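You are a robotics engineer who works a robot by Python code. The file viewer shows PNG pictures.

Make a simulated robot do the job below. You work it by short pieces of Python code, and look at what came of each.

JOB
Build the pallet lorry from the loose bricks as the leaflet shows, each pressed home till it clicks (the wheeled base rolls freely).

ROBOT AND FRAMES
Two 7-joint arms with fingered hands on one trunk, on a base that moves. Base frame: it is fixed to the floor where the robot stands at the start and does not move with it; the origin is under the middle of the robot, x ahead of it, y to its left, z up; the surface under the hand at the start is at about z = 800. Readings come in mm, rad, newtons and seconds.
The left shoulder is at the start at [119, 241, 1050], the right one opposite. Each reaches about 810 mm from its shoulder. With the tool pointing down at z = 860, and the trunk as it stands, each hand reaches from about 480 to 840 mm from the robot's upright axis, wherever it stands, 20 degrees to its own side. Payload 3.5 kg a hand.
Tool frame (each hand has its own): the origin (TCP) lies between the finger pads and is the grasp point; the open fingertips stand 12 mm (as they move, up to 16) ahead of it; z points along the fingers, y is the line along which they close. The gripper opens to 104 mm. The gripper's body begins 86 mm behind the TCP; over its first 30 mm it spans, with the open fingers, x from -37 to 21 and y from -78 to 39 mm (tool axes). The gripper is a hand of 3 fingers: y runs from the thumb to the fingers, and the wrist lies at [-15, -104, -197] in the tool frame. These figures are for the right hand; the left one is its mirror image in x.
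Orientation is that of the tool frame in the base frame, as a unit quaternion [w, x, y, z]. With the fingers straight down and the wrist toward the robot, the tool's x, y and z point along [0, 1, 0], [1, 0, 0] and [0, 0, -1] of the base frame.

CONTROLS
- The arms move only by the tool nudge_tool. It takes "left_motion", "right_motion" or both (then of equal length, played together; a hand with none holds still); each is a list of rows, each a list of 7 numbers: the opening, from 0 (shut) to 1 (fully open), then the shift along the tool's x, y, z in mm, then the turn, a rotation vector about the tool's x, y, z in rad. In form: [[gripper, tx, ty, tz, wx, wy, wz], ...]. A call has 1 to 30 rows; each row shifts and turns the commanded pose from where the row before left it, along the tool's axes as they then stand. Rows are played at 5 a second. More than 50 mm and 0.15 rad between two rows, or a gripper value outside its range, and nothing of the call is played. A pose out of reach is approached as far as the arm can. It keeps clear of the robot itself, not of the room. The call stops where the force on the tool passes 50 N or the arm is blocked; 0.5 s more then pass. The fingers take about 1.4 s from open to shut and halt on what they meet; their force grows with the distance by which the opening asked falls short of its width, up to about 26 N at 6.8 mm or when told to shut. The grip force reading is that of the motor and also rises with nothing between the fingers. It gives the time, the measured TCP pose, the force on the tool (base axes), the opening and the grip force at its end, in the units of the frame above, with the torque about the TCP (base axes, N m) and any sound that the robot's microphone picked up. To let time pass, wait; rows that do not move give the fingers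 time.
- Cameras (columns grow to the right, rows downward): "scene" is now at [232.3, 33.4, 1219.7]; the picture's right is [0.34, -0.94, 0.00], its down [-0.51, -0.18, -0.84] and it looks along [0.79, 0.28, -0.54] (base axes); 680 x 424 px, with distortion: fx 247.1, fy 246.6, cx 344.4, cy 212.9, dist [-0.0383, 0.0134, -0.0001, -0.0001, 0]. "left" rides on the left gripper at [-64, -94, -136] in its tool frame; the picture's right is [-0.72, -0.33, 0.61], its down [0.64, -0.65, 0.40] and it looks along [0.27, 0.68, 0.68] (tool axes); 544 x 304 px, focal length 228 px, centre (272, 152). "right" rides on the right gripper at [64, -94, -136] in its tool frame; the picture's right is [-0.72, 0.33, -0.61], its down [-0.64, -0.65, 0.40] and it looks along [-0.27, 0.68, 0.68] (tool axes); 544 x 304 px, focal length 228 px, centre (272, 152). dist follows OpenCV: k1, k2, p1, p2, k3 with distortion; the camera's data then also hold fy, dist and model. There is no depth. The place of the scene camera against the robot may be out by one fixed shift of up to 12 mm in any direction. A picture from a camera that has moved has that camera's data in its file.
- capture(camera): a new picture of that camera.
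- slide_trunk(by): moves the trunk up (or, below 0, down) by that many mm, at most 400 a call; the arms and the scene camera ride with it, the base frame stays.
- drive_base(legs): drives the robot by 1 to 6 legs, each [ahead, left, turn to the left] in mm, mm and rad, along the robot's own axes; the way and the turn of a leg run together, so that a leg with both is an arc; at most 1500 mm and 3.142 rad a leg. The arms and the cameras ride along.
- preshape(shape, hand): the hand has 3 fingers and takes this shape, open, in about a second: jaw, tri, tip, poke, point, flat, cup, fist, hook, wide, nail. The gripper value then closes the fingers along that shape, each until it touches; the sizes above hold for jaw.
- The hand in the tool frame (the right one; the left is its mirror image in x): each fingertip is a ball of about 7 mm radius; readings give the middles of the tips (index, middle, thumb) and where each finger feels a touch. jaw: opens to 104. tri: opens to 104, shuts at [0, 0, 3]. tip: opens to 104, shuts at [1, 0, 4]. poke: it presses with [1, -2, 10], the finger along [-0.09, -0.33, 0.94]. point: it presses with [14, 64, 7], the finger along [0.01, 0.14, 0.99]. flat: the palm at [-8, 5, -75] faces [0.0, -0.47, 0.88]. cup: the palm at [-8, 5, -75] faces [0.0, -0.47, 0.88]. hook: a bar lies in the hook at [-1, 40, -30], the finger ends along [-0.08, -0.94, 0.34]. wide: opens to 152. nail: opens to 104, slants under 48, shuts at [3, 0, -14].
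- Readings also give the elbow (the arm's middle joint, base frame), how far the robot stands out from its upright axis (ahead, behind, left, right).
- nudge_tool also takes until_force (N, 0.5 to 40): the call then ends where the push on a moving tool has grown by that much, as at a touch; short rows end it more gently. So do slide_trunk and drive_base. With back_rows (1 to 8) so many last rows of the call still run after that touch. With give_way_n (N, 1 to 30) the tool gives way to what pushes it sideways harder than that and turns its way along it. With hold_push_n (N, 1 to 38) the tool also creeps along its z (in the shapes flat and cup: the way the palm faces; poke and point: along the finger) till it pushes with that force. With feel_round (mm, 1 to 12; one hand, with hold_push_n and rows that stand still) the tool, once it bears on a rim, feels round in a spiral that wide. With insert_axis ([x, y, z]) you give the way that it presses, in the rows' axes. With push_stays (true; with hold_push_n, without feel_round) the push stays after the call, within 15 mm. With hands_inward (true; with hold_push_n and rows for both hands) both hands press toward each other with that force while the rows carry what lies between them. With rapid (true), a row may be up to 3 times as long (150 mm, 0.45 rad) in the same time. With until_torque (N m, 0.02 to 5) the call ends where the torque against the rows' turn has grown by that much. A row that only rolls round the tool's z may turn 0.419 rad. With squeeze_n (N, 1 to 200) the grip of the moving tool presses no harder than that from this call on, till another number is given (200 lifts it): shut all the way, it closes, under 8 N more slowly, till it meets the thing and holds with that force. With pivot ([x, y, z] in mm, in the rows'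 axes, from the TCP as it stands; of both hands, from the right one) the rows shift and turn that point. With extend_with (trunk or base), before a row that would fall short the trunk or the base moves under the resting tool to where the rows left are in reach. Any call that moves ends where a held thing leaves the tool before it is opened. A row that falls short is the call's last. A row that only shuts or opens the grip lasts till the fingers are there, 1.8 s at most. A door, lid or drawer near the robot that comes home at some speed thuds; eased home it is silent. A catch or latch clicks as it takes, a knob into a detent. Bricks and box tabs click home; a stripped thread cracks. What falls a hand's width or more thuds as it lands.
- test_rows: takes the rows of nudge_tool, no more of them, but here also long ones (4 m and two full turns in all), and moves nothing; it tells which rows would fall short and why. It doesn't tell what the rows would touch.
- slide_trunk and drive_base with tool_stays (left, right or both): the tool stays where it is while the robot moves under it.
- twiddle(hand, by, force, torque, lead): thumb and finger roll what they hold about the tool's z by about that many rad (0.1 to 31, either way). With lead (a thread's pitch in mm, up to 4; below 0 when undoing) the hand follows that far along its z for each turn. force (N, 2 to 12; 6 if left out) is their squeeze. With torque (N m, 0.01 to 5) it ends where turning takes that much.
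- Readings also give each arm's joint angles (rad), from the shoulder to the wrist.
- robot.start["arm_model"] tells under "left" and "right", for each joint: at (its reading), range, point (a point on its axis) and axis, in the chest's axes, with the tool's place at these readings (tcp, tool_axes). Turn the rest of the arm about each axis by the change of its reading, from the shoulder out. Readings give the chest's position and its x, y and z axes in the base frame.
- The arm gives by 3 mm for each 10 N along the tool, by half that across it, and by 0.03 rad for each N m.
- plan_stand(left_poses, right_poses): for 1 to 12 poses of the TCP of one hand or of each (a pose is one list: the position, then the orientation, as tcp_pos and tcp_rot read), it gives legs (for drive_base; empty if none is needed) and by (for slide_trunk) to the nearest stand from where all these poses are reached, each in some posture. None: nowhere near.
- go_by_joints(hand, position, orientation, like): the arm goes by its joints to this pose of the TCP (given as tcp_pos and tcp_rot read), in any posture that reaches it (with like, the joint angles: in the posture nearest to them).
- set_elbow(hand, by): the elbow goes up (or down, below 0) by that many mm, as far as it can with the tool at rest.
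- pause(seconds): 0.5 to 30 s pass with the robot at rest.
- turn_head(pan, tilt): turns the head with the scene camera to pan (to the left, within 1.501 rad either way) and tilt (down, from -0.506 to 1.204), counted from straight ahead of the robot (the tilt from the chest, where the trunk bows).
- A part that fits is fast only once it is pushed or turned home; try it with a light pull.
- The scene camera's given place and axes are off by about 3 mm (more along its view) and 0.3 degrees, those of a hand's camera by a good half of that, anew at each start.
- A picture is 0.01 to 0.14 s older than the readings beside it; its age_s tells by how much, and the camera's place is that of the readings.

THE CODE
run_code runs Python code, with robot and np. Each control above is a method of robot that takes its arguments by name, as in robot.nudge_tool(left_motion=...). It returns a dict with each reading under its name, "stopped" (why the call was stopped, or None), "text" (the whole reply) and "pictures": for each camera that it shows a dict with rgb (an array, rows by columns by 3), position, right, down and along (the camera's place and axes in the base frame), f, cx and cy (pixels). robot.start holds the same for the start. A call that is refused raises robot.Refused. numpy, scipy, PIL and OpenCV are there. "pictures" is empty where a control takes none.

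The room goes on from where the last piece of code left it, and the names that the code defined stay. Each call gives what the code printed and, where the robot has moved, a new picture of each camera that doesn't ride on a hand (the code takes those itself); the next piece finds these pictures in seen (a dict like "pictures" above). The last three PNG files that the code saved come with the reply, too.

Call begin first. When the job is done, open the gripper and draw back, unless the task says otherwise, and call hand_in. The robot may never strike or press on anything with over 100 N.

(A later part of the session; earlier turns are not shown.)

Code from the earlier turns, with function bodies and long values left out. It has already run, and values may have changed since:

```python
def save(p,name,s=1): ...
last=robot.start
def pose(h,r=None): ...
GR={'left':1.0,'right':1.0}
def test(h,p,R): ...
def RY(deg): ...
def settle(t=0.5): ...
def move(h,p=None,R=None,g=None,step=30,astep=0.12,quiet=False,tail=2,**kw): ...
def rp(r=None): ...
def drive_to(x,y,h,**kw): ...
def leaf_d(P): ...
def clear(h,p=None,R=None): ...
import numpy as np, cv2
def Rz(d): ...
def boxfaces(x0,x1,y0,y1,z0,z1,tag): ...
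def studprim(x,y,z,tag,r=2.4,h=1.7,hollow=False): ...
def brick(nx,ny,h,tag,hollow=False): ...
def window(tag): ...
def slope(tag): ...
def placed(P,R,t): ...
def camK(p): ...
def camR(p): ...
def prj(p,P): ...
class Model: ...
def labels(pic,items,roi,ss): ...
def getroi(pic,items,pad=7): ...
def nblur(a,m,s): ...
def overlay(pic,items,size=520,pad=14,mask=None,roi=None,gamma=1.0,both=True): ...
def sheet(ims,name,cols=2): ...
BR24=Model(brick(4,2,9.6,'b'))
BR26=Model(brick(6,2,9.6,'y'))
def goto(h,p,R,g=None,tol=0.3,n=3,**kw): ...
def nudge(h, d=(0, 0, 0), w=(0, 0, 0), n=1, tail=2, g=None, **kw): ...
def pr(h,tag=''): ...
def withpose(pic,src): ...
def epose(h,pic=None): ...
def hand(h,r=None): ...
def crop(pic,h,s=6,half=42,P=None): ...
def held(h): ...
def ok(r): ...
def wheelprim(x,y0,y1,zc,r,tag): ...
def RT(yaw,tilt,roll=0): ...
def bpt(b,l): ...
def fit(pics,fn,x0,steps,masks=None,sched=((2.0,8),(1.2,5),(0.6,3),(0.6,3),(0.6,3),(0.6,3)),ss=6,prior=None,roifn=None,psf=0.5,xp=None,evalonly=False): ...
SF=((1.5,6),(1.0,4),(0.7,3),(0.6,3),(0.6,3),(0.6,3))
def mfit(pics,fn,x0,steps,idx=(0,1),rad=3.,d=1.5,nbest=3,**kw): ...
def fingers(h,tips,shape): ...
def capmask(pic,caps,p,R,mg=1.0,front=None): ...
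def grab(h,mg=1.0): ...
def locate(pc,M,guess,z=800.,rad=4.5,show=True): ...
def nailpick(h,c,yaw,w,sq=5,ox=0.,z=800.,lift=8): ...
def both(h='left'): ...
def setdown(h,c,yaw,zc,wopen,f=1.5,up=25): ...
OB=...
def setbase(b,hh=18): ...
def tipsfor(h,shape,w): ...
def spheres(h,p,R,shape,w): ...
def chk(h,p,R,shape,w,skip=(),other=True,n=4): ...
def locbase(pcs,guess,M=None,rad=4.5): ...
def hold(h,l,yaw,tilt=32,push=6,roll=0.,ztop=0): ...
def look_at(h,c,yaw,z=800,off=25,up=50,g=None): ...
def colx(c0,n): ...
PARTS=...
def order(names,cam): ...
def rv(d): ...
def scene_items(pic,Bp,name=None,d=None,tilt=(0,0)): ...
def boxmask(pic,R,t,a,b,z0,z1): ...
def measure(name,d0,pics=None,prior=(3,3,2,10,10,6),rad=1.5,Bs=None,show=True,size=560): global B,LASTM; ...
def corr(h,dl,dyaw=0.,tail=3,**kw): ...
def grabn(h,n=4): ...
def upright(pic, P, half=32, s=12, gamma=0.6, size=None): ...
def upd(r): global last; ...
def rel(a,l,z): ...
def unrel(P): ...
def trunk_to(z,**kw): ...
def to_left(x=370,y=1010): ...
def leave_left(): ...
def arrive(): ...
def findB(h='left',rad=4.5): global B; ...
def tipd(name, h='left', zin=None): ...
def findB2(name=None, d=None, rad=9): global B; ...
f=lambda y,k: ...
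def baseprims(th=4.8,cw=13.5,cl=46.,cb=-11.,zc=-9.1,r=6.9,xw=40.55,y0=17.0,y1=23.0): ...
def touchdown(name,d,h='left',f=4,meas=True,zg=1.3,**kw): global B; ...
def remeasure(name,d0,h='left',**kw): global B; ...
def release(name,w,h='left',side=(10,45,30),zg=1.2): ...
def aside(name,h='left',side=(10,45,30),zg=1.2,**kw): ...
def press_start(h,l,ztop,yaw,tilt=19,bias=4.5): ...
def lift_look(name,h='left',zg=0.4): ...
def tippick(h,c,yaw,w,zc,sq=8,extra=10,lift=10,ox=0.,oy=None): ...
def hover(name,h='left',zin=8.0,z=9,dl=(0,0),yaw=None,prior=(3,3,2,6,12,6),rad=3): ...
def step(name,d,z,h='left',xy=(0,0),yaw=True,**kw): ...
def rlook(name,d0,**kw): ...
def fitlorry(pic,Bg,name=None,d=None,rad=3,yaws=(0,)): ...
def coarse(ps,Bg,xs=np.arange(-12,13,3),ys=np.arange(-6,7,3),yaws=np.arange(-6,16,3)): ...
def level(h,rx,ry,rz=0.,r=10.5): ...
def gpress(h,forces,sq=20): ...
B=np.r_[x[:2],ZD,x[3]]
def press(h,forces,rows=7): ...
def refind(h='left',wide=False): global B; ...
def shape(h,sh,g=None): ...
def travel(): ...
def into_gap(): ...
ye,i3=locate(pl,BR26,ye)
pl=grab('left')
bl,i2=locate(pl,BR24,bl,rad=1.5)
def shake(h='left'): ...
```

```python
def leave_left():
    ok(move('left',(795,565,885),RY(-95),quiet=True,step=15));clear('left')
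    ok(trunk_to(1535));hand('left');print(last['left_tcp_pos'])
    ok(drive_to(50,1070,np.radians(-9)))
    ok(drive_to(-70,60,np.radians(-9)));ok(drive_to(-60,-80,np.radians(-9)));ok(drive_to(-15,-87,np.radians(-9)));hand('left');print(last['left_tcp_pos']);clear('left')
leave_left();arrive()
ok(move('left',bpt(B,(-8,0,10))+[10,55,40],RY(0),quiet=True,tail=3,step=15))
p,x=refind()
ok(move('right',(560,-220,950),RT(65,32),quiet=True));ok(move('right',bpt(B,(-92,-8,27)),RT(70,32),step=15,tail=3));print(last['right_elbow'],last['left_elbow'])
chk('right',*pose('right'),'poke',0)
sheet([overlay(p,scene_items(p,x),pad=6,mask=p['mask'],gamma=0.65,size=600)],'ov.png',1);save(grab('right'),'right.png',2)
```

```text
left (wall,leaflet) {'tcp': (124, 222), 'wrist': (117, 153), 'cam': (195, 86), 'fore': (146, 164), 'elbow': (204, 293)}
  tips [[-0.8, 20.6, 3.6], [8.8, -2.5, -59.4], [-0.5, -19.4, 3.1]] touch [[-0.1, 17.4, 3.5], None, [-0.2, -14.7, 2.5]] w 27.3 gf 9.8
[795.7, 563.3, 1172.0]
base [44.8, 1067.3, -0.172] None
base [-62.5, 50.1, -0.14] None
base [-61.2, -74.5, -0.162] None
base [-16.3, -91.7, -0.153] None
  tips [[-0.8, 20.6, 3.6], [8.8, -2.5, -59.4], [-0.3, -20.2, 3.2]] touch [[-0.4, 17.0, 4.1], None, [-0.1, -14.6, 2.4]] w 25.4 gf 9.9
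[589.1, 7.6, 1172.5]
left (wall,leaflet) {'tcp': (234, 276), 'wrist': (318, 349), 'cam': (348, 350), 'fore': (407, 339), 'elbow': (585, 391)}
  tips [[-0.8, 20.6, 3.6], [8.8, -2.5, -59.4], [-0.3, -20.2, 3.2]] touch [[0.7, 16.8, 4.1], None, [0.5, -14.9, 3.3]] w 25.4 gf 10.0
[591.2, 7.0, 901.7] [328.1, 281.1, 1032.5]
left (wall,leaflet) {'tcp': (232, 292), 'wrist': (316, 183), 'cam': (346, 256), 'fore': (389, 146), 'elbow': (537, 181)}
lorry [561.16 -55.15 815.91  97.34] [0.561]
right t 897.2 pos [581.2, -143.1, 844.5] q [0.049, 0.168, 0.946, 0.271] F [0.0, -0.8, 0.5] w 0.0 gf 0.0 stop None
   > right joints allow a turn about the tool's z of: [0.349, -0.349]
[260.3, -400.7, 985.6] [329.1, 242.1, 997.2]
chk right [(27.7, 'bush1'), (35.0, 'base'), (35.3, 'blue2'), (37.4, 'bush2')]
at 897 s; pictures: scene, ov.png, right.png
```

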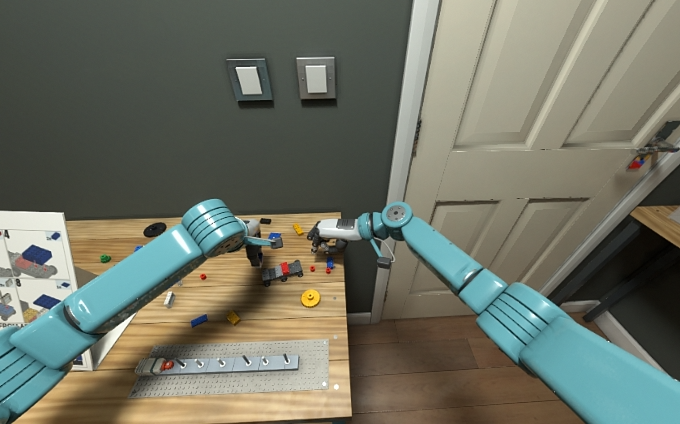

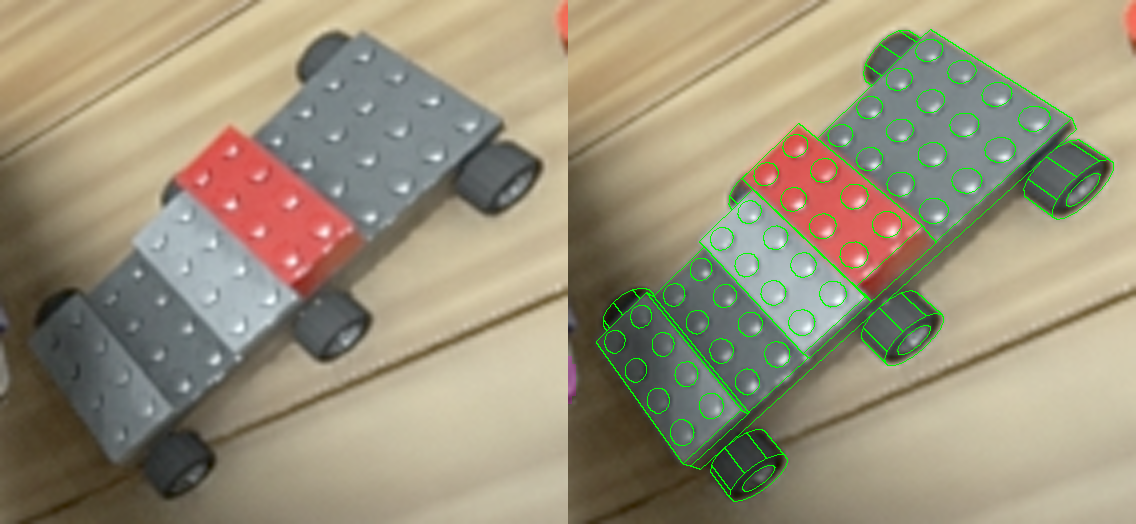

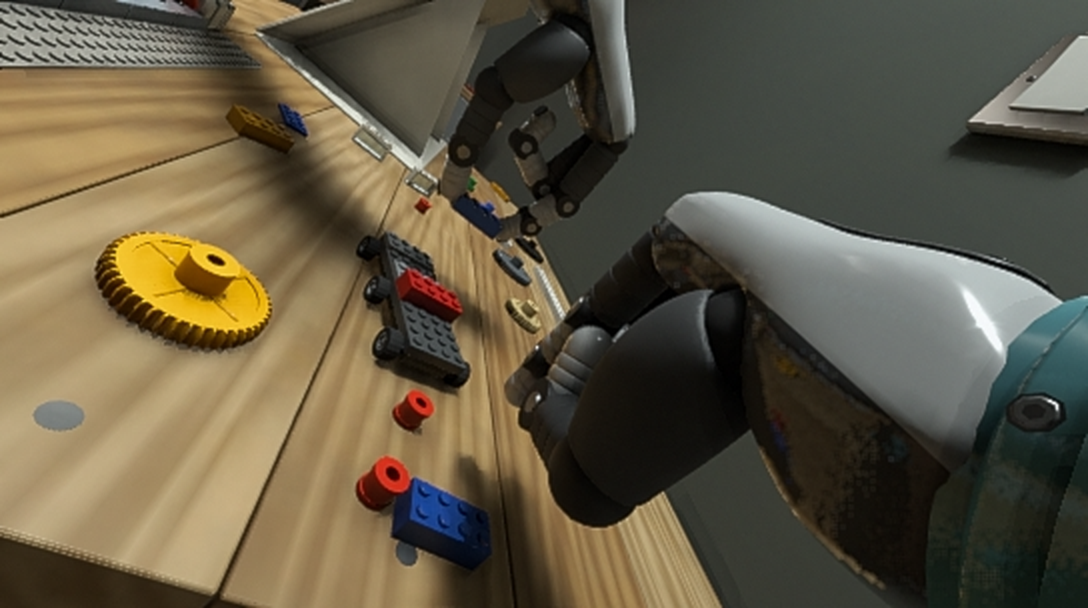

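```python
d=hover('blueA',zin=8.3,z=13.5,dl=(-3.5,0))
d=step('blueA',d,4.0,xy=(-2,0))
```

```text
chk left [(40.6, 'ygear'), (41.5, 'otherhand'), (43.0, 'bush1'), (75.6, 'bush2')]
  tips [[0.9, 19.7, 4.4], [8.8, -2.5, -59.4], [0.6, -21.3, 2.7]] touch [[-0.3, 15.8, 4.3], None, [-0.3, -16.7, 2.8]] w 26.4 gf 9.9
  lorry by left [561.84 -55.45 816.07  97.3 ] [0.08 0.09 0.16 0.06] [0.649]
  lorry by right [561.15 -52.23 816.14  97.19] [0.1  0.23 0.12 0.08] [0.524]
  part blueA d [-3.96  1.84 14.34  0.06  4.46 -0.42] sd [0.08 0.13 0.06 0.32 0.34 0.37] [0.706, 0.381]
[563.0, -77.1, 831.1] [0.0, 0.4, 0.8] None
  tips [[0.9, 19.7, 4.4], [8.8, -2.5, -59.4], [-0.9, -20.8, 2.7]] touch [[0.0, 15.7, 3.8], None, [-1.7, -16.6, 2.4]] w 26.6 gf 9.9
  lorry by left [561.64 -54.98 815.58  97.24] [0.08 0.09 0.15 0.06] [0.672]
  lorry by right [561.19 -52.23 816.16  97.16] [0.12 0.27 0.15 0.09] [0.561]
  part blueA d [-1.12 -0.82  3.22  0.06  1.31  0.98] sd [0.11 0.18 0.11 0.5  0.68 0.36] [0.708, 0.497]
at 902 s; pictures: scene, ov.png
```

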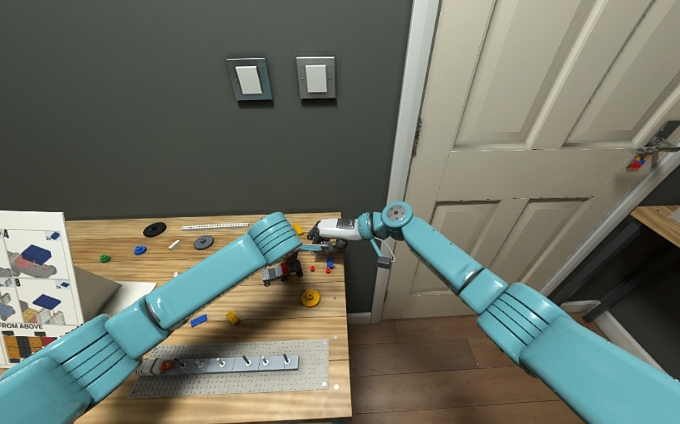

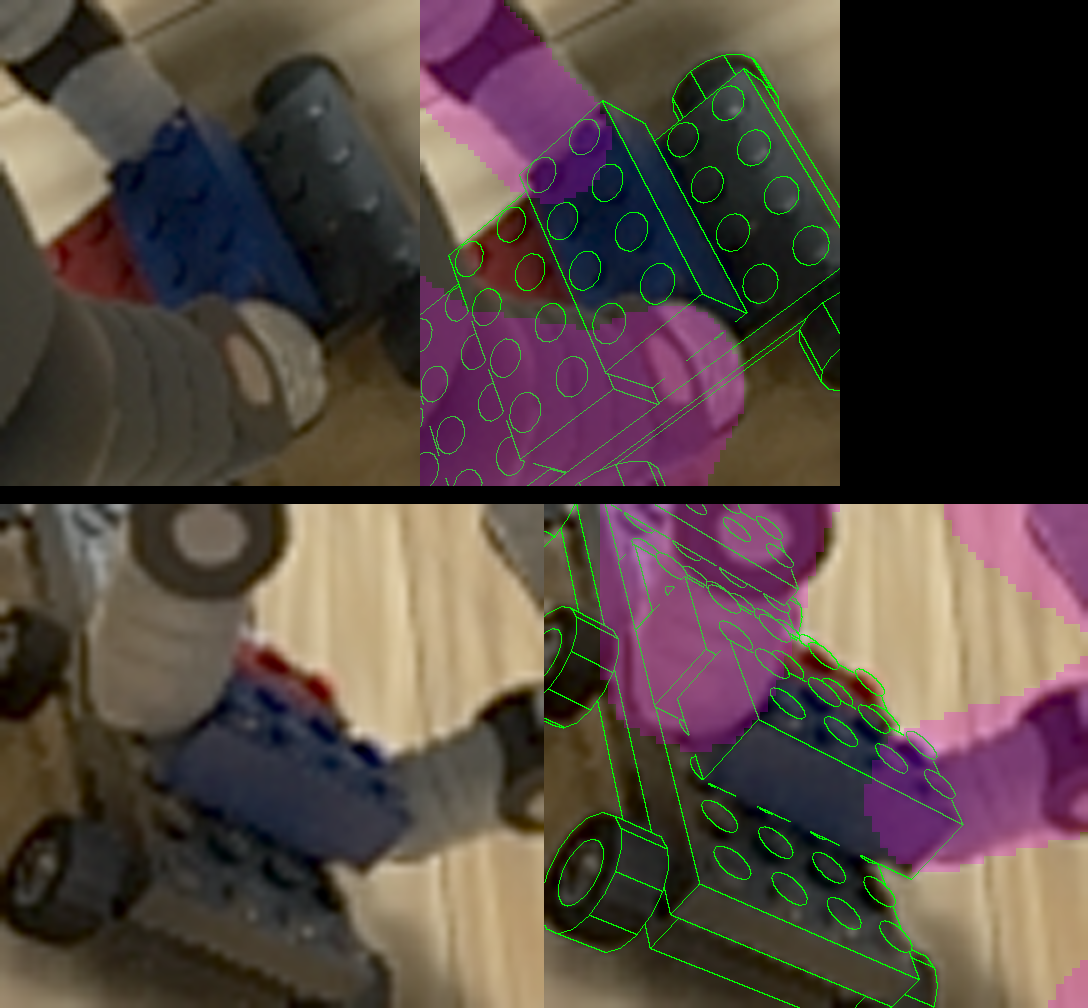

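```python
def trim(name,d,h='left',z=2.6,wall=0.,tolx=0.4,toly=0.3,n=6,tgt=(-0.15,-0.12),**kw):
    # wall: extra travel along x against a neighbour
    kw.setdefault('prior',(3,3,1.5,3,4,3))
    for i in range(n):
        ex,ey=d[0]-tgt[0],d[1]-tgt[1]
        if abs(ex)<tolx and abs(ey)<toly and abs(d[2]-z)<0.7 and abs(d[5])<1.5: break
        dx=-ex*0.9+(wall if abs(ex)>=tolx and ex*wall<0 else 0) if abs(ex)>tolx*0.6 else 0
        dy=-ey*0.9 if abs(ey)>toly*0.6 else 0
        dz=(z-d[2])*0.9 if abs(z-d[2])>0.4 else 0
        r=corr(h,(dx,dy,dz),dyaw=-d[5]*0.6 if abs(d[5])>1.2 else 0.,n=2,until_force=3)
        if r['stopped']: print('contact',r[h+'_ft_force']);settle()
        d=remeasure(name,[0,0,z,d[3],d[4],0],h,**kw)
    return d
def land(name,h='left',f=4,**kw):
    r=nudge(h,(0,0,-5),n=10,tail=0,until_force=2.5);print('touch',r[h+'_tcp_pos'],r[h+'_ft_force'],r['stopped'] is not None)
    r=upd(robot.nudge_tool(**{h+'_motion':[[GR[h],0,0,0,0,0,0]]*5},hold_push_n=f));print('push',r[h+'_tcp_pos'],r[h+'_ft_force'],r['stopped']);hand(h)
    return remeasure(name,[0,0,1.4,0,0,0],h,**kw)
d=trim('blueA',d,wall=0.4)
d=land('blueA')
```

```text
lorry by left [561.91 -55.86 815.66  97.31] [0.08 0.09 0.15 0.06] [0.67]
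  lorry by right [561.22 -52.18 816.22  97.16] [0.12 0.26 0.15 0.09] [0.537]
  part blueA d [-0.6  -0.27  2.8  -0.87  2.94  0.53] sd [0.11 0.21 0.12 0.57 0.69 0.41] [0.721, 0.482]
  lorry by left [561.73 -53.59 816.27  97.35] [0.08 0.09 0.15 0.06] [0.659]
  lorry by right [561.02 -50.76 816.22  97.14] [0.11 0.26 0.14 0.09] [0.519]
  part blueA d [-0.38  0.84  2.22  0.8   3.47 -0.62] sd [0.11 0.2  0.13 0.67 0.8  0.37] [0.637, 0.495]
  lorry by left [561.94 -53.42 815.49  97.39] [0.07 0.09 0.15 0.06] [0.669]
  lorry by right [560.78 -50.71 816.34  97.12] [0.12 0.27 0.15 0.09] [0.542]
  part blueA d [-0.6  -0.59  2.41  1.83  1.89 -0.66] sd [0.12 0.22 0.13 0.62 0.7  0.35] [0.658, 0.475]
  lorry by left [561.86 -52.71 815.8   97.34] [0.07 0.08 0.15 0.06] [0.655]
  lorry by right [560.96 -49.55 816.    97.22] [0.12 0.27 0.14 0.09] [0.534]
  part blueA d [-0.07 -0.51  2.24  0.71  2.55 -1.  ] sd [0.11 0.19 0.14 0.6  0.72 0.34] [0.666, 0.497]
  lorry by left [561.81 -52.69 815.8   97.36] [0.07 0.08 0.14 0.06] [0.653]
  lorry by right [560.93 -49.5  816.07  97.22] [0.13 0.31 0.16 0.09] [0.534]
  part blueA d [-0.23 -0.4   2.19  0.49  3.87 -1.15] sd [0.12 0.18 0.14 0.61 0.77 0.35] [0.664, 0.493]
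touch [563.0, -74.9, 828.6] [-0.2, 0.5, 2.2] True
push [563.5, -74.5, 828.2] [-0.8, 0.3, 4.3] None
  tips [[0.9, 19.7, 4.4], [8.8, -2.5, -59.4], [0.6, -21.6, 3.3]] touch [[0.2, 15.9, 3.6], None, [-0.6, -16.1, 3.4]] w 26.3 gf 9.5
  lorry by left [561.47 -52.72 815.62  96.61] [0.09 0.09 0.18 0.07] [0.666]
  lorry by right [560.23 -49.76 816.19  96.41] [0.11 0.26 0.14 0.09] [0.517]
  part blueA d [-0.18  0.38  1.53  0.98  0.92 -0.34] sd [0.13 0.2  0.14 0.57 0.72 0.32] [0.686, 0.491]
at 911 s; pictures: scene, ov.png
```

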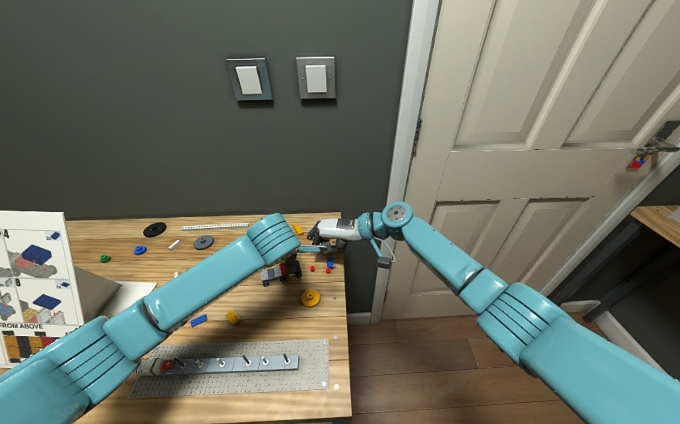

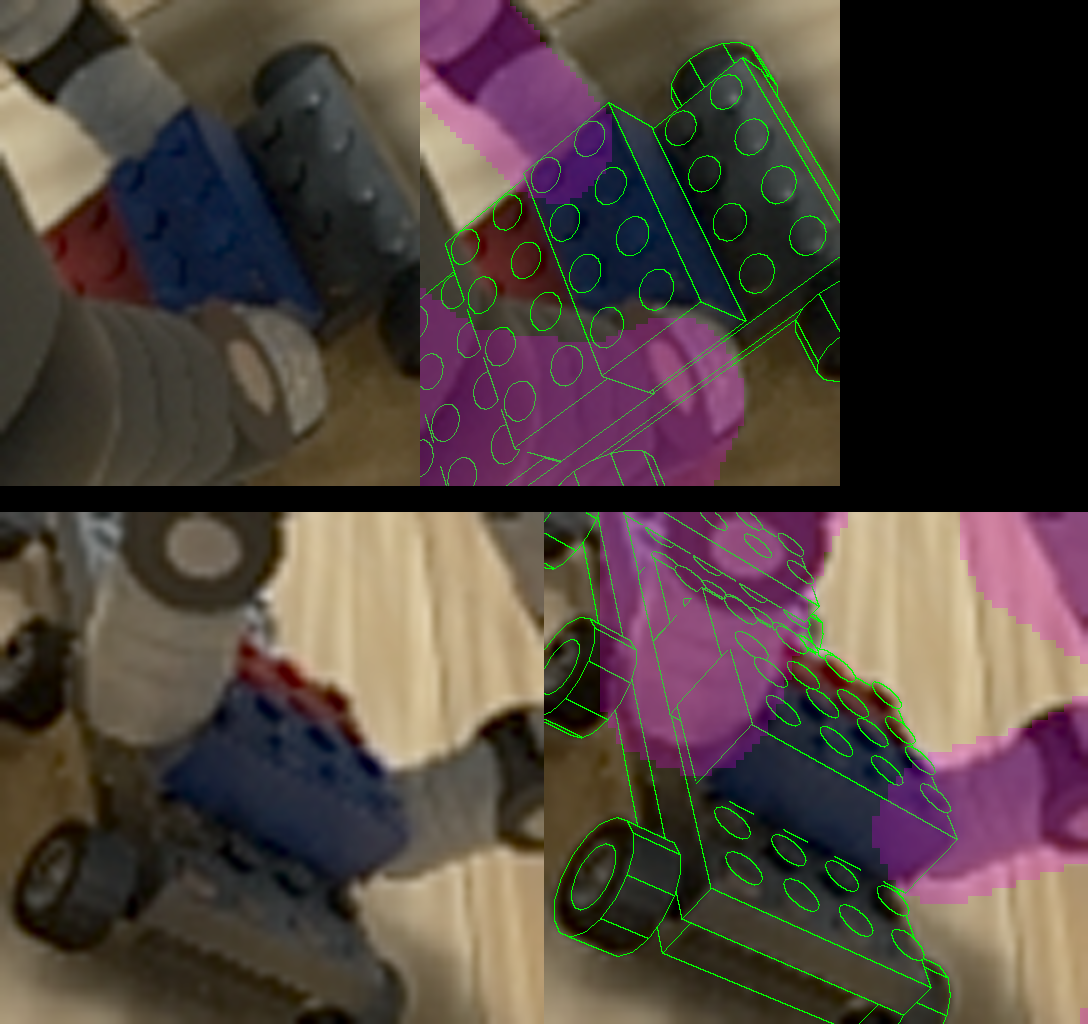

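```python
def drag(name,dl,h='left',f=4,f2=8,**kw):
    r=nudge(h,Rz(B[3])@np.array([dl[0],dl[1],0]),n=3,tail=1,hold_push_n=f);print('drag',r[h+'_tcp_pos'],r[h+'_ft_force'])
    if f2: r=upd(robot.nudge_tool(**{h+'_motion':[[GR[h],0,0,0,0,0,0]]*5},hold_push_n=f2));print('push',r[h+'_tcp_pos'],r[h+'_ft_force'])
    hand(h);return remeasure(name,[0,0,1.3,0,0,0],h,**kw)
d=drag('blueA',(0,-0.8))
```

```text
drag [563.5, -74.6, 828.2] [-0.2, -0.1, 3.9]
push [562.1, -75.6, 828.1] [-1.3, -0.3, 5.9]
  tips [[-0.7, 19.2, 4.6], [8.8, -2.5, -59.4], [0.6, -21.6, 3.3]] touch [[0.0, 16.8, 3.3], None, [0.5, -16.4, 2.4]] w 27.0 gf 9.6
  lorry by left [560.55 -53.33 816.02  96.62] [0.08 0.08 0.15 0.06] [0.655]
  lorry by right [560.47 -50.18 816.62  96.4 ] [0.11 0.24 0.14 0.09] [0.521]
  part blueA d [-0.09  0.34  1.3   1.46 -0.08  0.08] sd [0.13 0.19 0.13 0.51 0.86 0.31] [0.649, 0.432]
at 914 s; pictures: scene, ov.png
```

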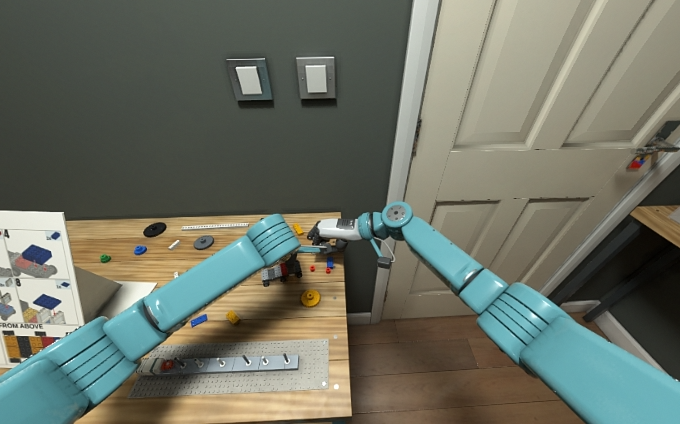

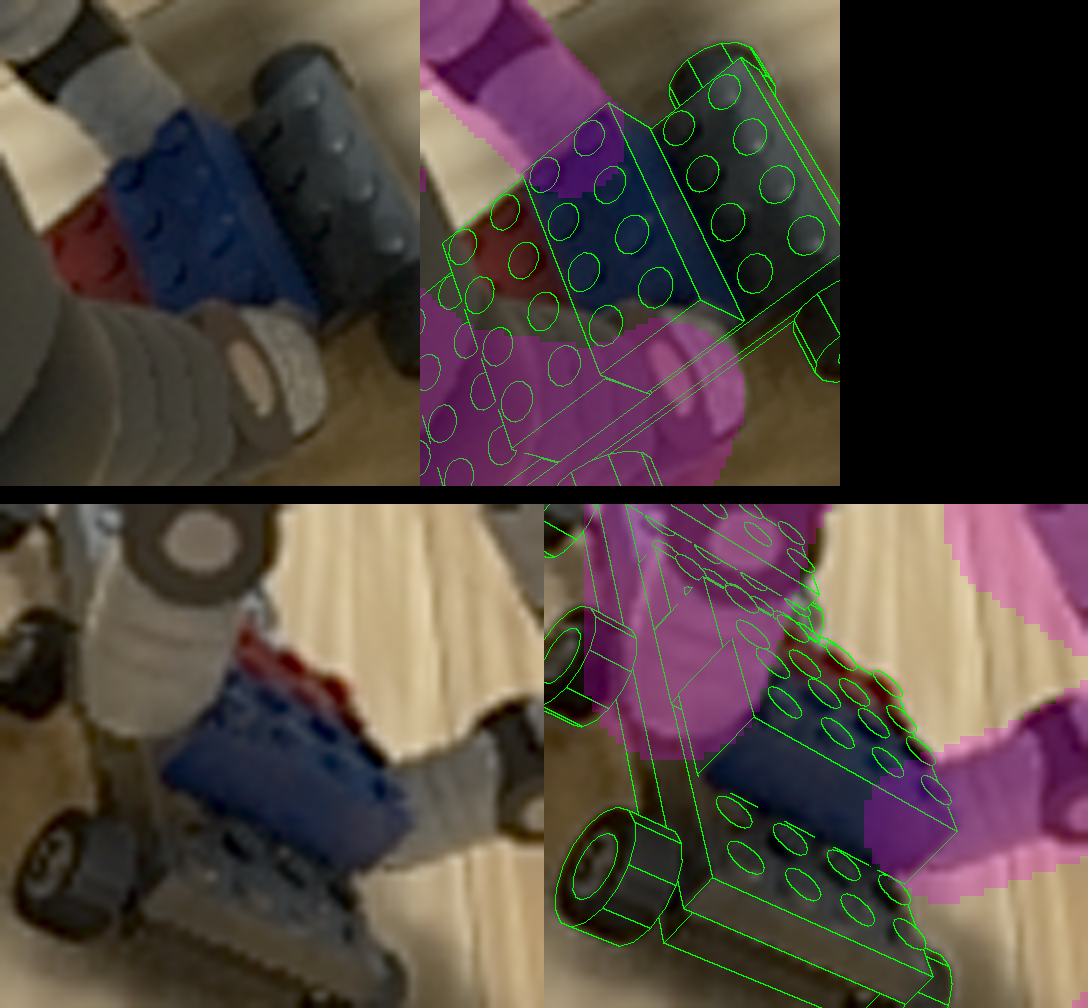

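```python
d=release('blueA',43)
```

```text
tips [[-0.5, 28.4, 3.8], [8.8, -3.6, -48.5], [0.4, -30.1, 2.8]] touch None w 42.9 gf 0.1
  lorry by left [560.51 -53.92 815.44  96.81] [0.05 0.03 0.11 0.04] [0.6]
  lorry by right [560.65 -49.97 815.71  96.53] [0.11 0.23 0.12 0.08] [0.545]
  part blueA d [-0.41  0.31  1.63  0.83 -1.25  0.63] sd [0.05 0.05 0.04 0.19 0.27 0.17] [0.526, 0.356]
at 919 s; pictures: scene, ov.png
```

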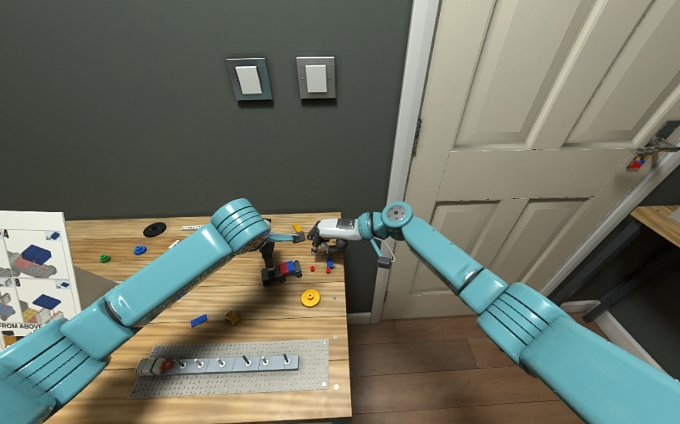

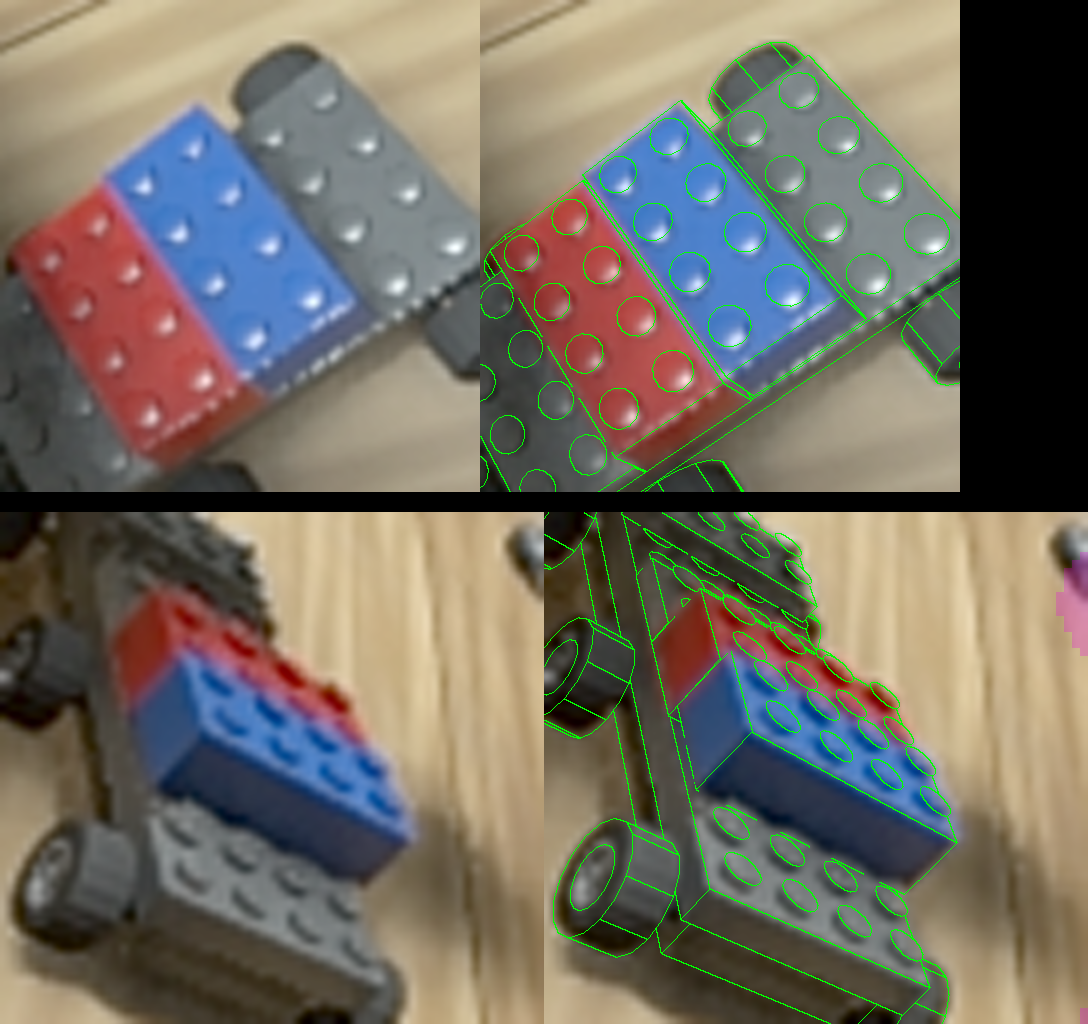

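```python
def regrip(name,d,w=32,zin=7.8,h='left',sq=10,yaw=None):
    c=bpt(B,np.array(PARTS[name][2])+d[:3]);tippick(h,c,B[3]-90 if yaw is None else yaw,w,c[2]+zin,lift=0,sq=sq,ox=-0.7)
def rgap(name,zs=(1.2,4.0)):
    # is the lorry lifted? fit its height and pitch in the right camera
    pc=grabn('right',2);m=pc['mask'].copy();_,_,c,(a,b,h)=PARTS[name]
    m&=boxmask(pc,Rz(B[3]),bpt(B,np.array(c)+[0,0,3]),a+2.5,b+2.5,-3,h+4.5)
    out=[]
    for z in(0,1.5,3):
        f=lambda y,k:(pc,scene_items(pc,y[:4],tilt=y[4:6]))
        x,sd,co=fit([pc],f,np.r_[LASTM[1][1]+[0,0,z,0],0,0],[.3,.3,.3,.4,.6,.4],masks=[m],prior=[2,2,3,2,3,3],sched=SF);out.append((co[0],x))
    out.sort(key=lambda t:t[0]);x=out[0][1];RB=Rz(x[3])@rv([x[4],x[5],0]);dz=(x[:3]+RB@np.array(c))[2]-(LASTM[1][1][2]+c[2])
    print('   lorry rose at the part by',round(dz,2),x,out[0][0]);return dz
def sweep(h='left',amp=1.6,f=3.5,f2=8,first=1):
    R=pose(h)[1];u=R.T@Rz(B[3])@np.array([0,1.,0])*first;st=amp/4
    rows=[[GR[h],*(u*s*st),0,0,0] for s in [1]*4+[-1]*8+[1]*4];rows=[[float(v) for v in r] for r in rows]
    r=upd(robot.nudge_tool(**{h+'_motion':rows},hold_push_n=f));print('sweep',r[h+'_tcp_pos'],r[h+'_ft_force'],r['stopped'])
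    if f2: r=upd(robot.nudge_tool(**{h+'_motion':[[GR[h],0,0,0,0,0,0]]*6},hold_push_n=f2));print('push',r[h+'_tcp_pos'],r[h+'_ft_force']);hand(h)
def unload(h='left'):
    return upd(robot.nudge_tool(**{h+'_motion':[[GR[h],0,0,0,0,0,0]]*6},hold_push_n=1))
regrip('blueA',d)
nudge('left',(0,0,1.6),n=2)
d=remeasure('blueA',[0,0,3,0,0,0],prior=(3,3,1.5,3,4,3))
d=trim('blueA',d,wall=0.3,toly=0.6,tolx=0.3,tgt=(0,0),n=4)
```

```text
at [562.0, -77.1, 829.0] want [561.91 -77.63 829.13]
shut [562.1, -77.2, 829.2] [0.1, -0.6, 1.0] None
  tips [[-0.8, 21.3, 4.3], [9.3, -4.3, -56.7], [0.2, -20.3, 3.3]] touch [[-0.4, 17.0, 4.5], None, [0.1, -15.3, 3.5]] w 25.5 gf 10.7
  lorry by left [560.23 -51.91 816.85  98.16] [0.07 0.09 0.14 0.06] [0.672]
  lorry by right [560.4  -48.61 816.81  97.92] [0.11 0.26 0.14 0.1 ] [0.572]
  part blueA d [-0.09  0.44  1.69  4.04  0.59  0.16] sd [0.13 0.16 0.14 0.5  0.88 0.28] [0.594, 0.531]
  lorry by left [560.1  -52.09 816.75  98.11] [0.07 0.09 0.14 0.06] [0.675]
  lorry by right [560.04 -49.26 816.71  97.82] [0.12 0.29 0.16 0.1 ] [0.59]
  part blueA d [-0.33  0.72  2.31  5.63  2.24 -0.12] sd [0.14 0.16 0.15 0.44 0.83 0.29] [0.586, 0.523]
  lorry by left [562.92 -50.19 816.96  97.43] [0.08 0.09 0.16 0.06] [0.676]
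  lorry by right [562.07 -46.85 816.95  97.01] [0.14 0.34 0.18 0.1 ] [0.552]
  part blueA d [-0.59  0.86  2.94  5.78  3.37  0.49] sd [0.14 0.18 0.16 0.46 0.77 0.35] [0.566, 0.475]
  lorry by left [562.25 -50.3  816.59  97.15] [0.08 0.09 0.16 0.06] [0.68]
  lorry by right [562.33 -45.77 816.89  96.98] [0.14 0.31 0.16 0.1 ] [0.57]
  part blueA d [-0.4   0.6   2.55  5.37  2.75  0.06] sd [0.14 0.16 0.14 0.47 0.81 0.35] [0.582, 0.515]
  lorry by left [562.81 -48.88 816.02  97.31] [0.08 0.09 0.15 0.06] [0.665]
  lorry by right [563.61 -44.82 816.73  97.05] [0.13 0.3  0.16 0.11] [0.57]
  part blueA d [-0.18  0.39  1.83  2.6   1.78  0.23] sd [0.13 0.16 0.14 0.5  0.81 0.35] [0.584, 0.504]
at 931 s; pictures: scene, ov.png
```

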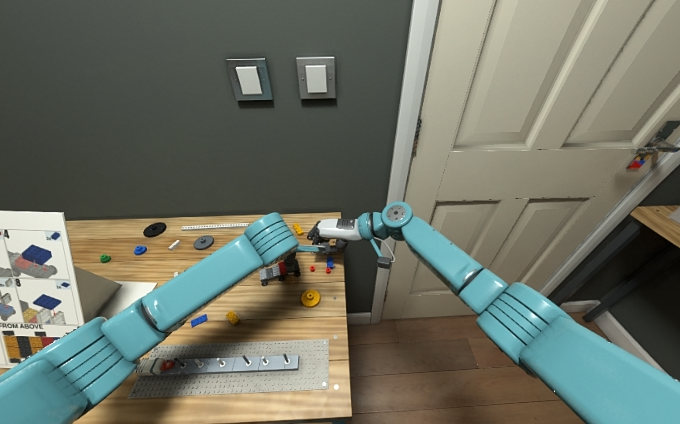

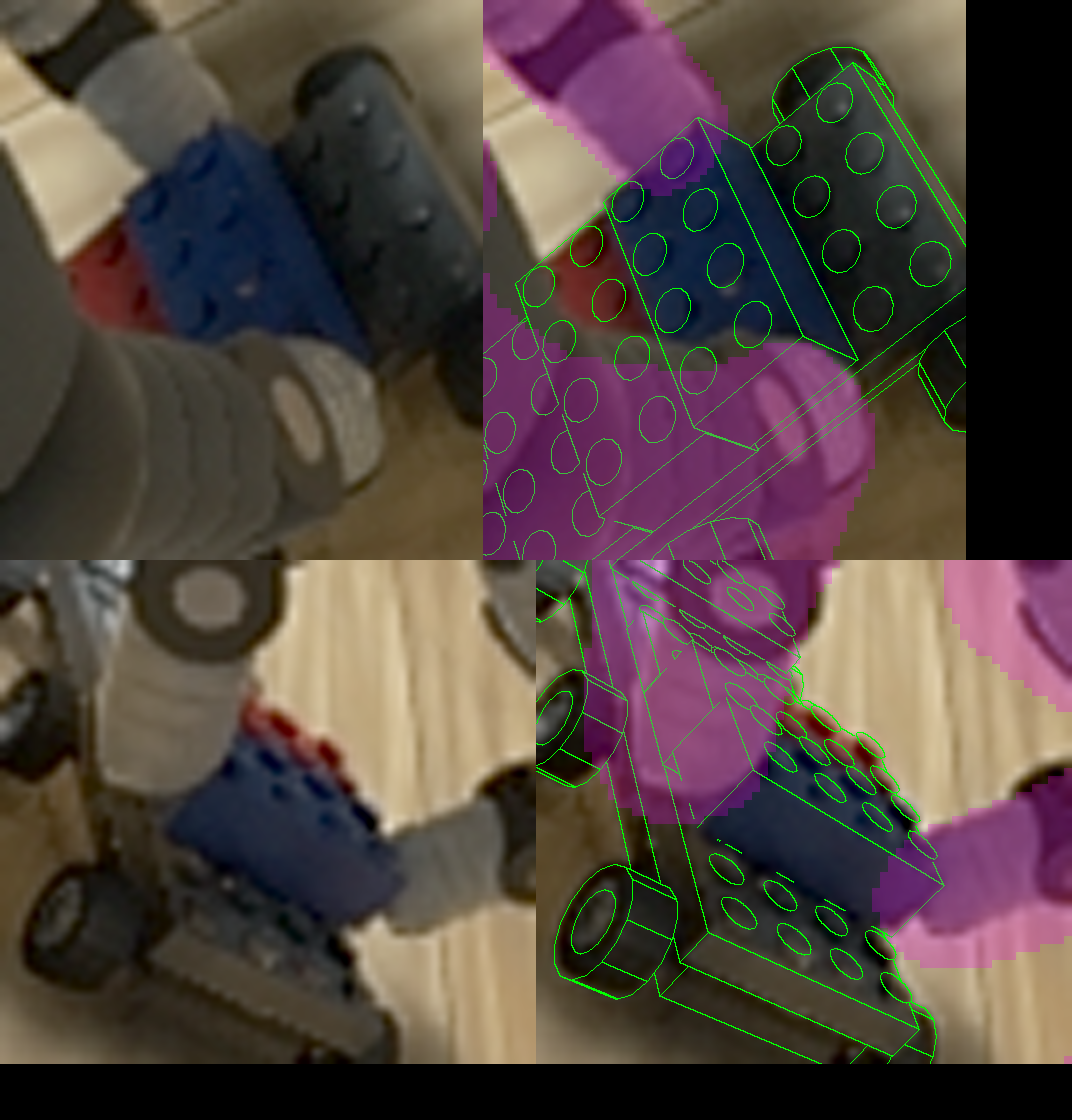

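```python
import inspect
c=bpt(B,(-24,0,5))
pl=grabn('left',2);pr=grabn('right',2)
sheet([upright(pl,c,half=45,s=8),upright(pr,c,half=45,s=8)],'ov.png',1)
print(last['text'])
```

```text
t: 931.4
left_tcp_pos: [564.3, -75.2, 830.6]
left_tcp_rot: [0.001, 0.666, 0.746, 0.002]
left_ft_force: [-0.5, -0.6, 0.2]
left_mean force: [-0.22, 0.22, 0.02]
left_wrist_torque: [-0.01, -0.03, 0.0]
left_grip_width: 25.3
left_grip_force: 10.3
left_shape: tip
left_fingertips: [[-0.8, 21.3, 4.3], [8.7, -3.4, -58.9], [0.2, -21.1, 3.2]]
left_touch: [[0.5, 15.9, 4.4], -, [1.1, -15.4, 3.1]]
left_joint angles: [0.986, 0.332, -1.018, 1.651, 0.25, -1.609, 1.201]
left_elbow: [335.5, 174.7, 977.9]
right_tcp_pos: [581.2, -143.2, 844.6]
right_tcp_rot: [0.05, 0.168, 0.946, 0.271]
right_ft_force: [0.1, -0.3, 0.2]
right_mean force: [0.09, -0.03, 0.01]
right_wrist_torque: [0.0, 0.01, 0.02]
right_grip_width: 0.0
right_grip_force: 0.0
right_shape: poke
right_fingertips: [[2.0, 1.0, 3.4], [-9.2, -4.2, -47.2], [6.2, -3.4, -41.2]]
right_joint angles: [1.023, 0.147, -0.78, 0.916, 1.772, -0.937, -1.312]
right_elbow: [261.3, -399.6, 986.4]
left joints allow a turn about the tool's z of: [2.443, -1.571]
trunk travel left (down, up): [-261.0, 493.0]
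robot x, y, heading: [-16.0, -91.7, -0.153]
stands out: [626.0, 240.0, 387.0, 341.0]
chest position: [42.0, -100.6, 1166.7]
chest axes: [[0.9751, -0.1533, -0.1602], [0.1553, 0.9879, 0.0], [0.1583, -0.0249, 0.9871]]
head pan, tilt: [-0.052, 0.7]
at 931 s; pictures: ov.png
```

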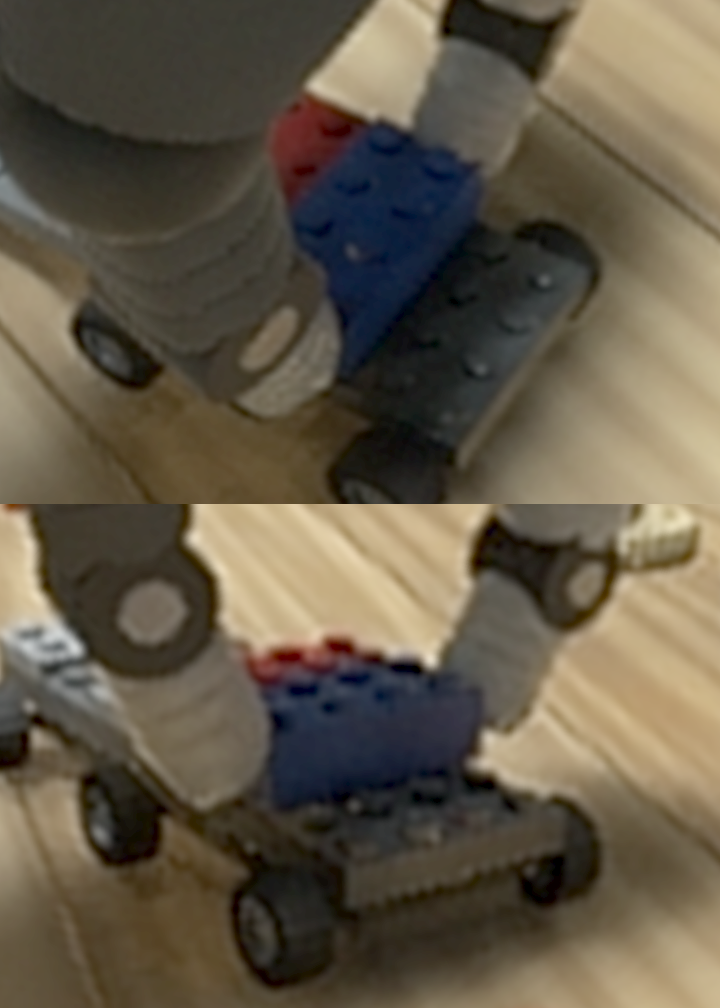

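```python
h='left'
r=upd(robot.nudge_tool(left_motion=[[0,0,0,0,0,0,0]]*7,hold_push_n=4));print(r['left_tcp_pos'],r['left_ft_force']);hand(h)
d=remeasure('blueA',[0,0,1.4,0,0,0])
```

```text
[563.7, -75.3, 828.2] [-1.0, 0.2, 3.8]
  tips [[-0.8, 21.3, 4.3], [8.7, -3.4, -58.9], [0.2, -21.1, 3.2]] touch [[-0.8, 16.0, 4.4], None, [0.5, -15.8, 3.4]] w 24.9 gf 10.3
  lorry by left [563.07 -49.73 815.83  96.73] [0.08 0.09 0.15 0.06] [0.687]
  lorry by right [562.81 -47.41 816.19  96.64] [0.13 0.27 0.15 0.1 ] [0.57]
  part blueA d [-0.23  0.52  1.62  2.72  0.14  0.63] sd [0.12 0.16 0.13 0.48 0.77 0.31] [0.604, 0.468]
at 933 s; pictures: scene, ov.png
```

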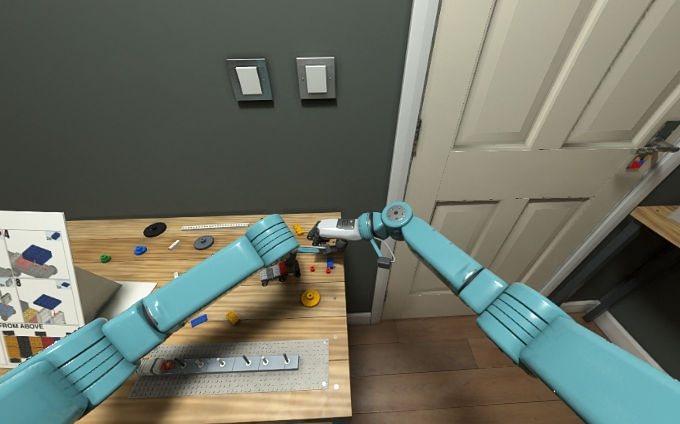

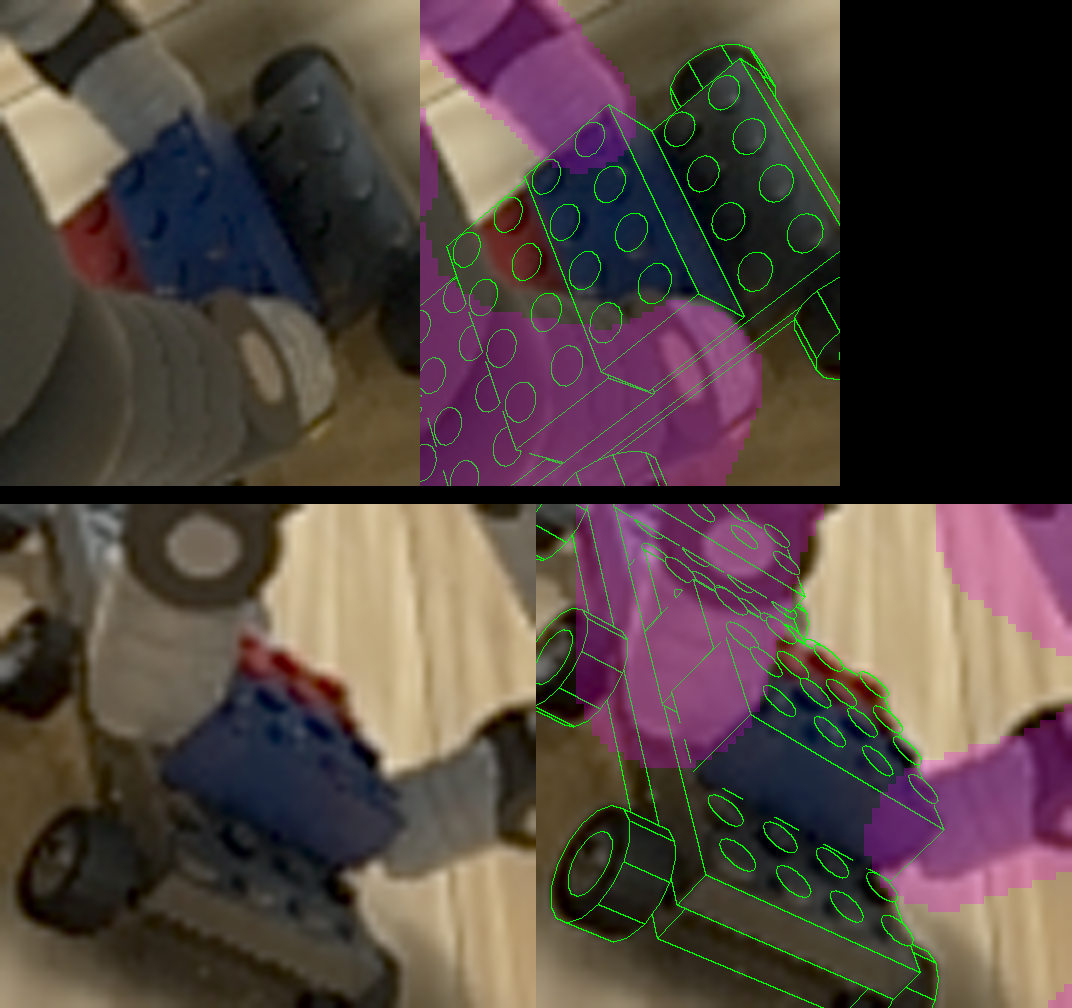

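```python
sweep('left',amp=1.2,f=4,f2=9,first=-1)
d=remeasure('blueA',[0,0,1.3,1,0,0])
```

```text
sweep [563.7, -75.3, 827.8] [-0.8, 0.9, 4.6] None
push [565.5, -75.8, 826.8] [0.3, 0.9, 8.5]
  tips [[-0.1, 19.7, 3.6], [8.7, -3.4, -58.9], [0.2, -21.3, 3.0]] touch [[0.3, 16.8, 4.3], None, [0.3, -16.0, 3.4]] w 26.4 gf 9.8
  lorry by left [564.13 -50.24 816.09  96.78] [0.08 0.09 0.15 0.06] [0.678]
  lorry by right [562.41 -46.84 816.    96.54] [0.12 0.26 0.14 0.09] [0.503]
  part blueA d [-0.25  0.35  1.49  2.57  0.49  0.45] sd [0.14 0.18 0.14 0.52 0.86 0.32] [0.594, 0.446]
at 938 s; pictures: scene, ov.png
```

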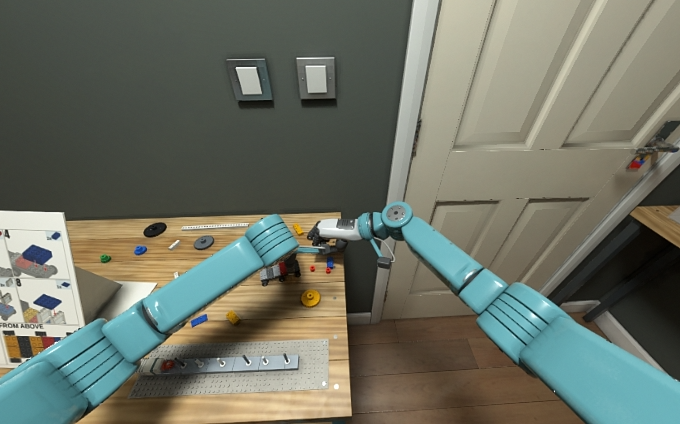

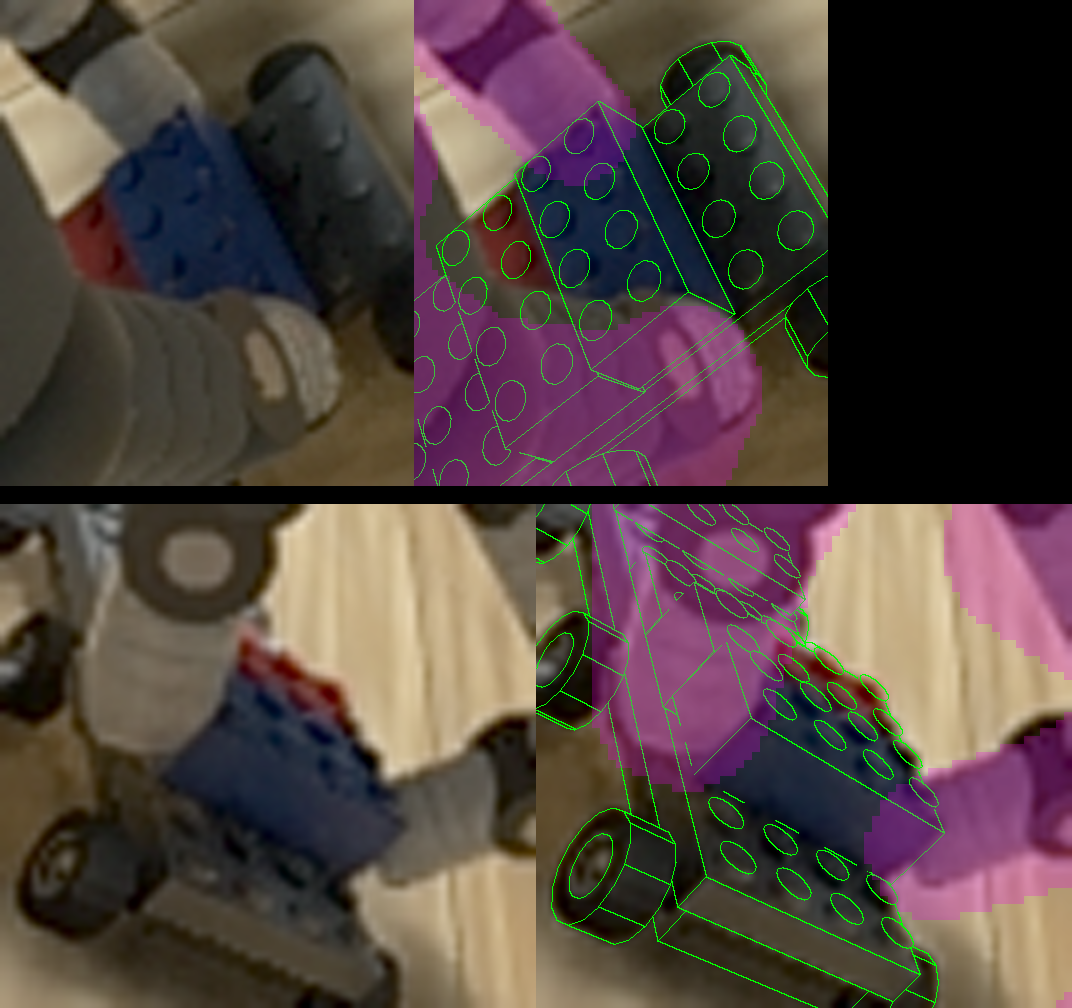

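```python
unload();d=release('blueA',43)
```

```text
tips [[1.4, 28.9, 3.7], [9.2, -4.5, -46.6], [0.1, -30.9, 3.1]] touch None w 42.9 gf 0.0
  lorry by left [561.9  -49.66 816.76  97.23] [0.05 0.04 0.11 0.05] [0.643]
  lorry by right [562.23 -45.71 815.93  97.12] [0.11 0.25 0.12 0.08] [0.528]
  part blueA d [-0.42  0.25  1.53  0.91 -1.58  0.77] sd [0.06 0.05 0.04 0.2  0.29 0.18] [0.511, 0.365]
at 945 s; pictures: scene, ov.png
```

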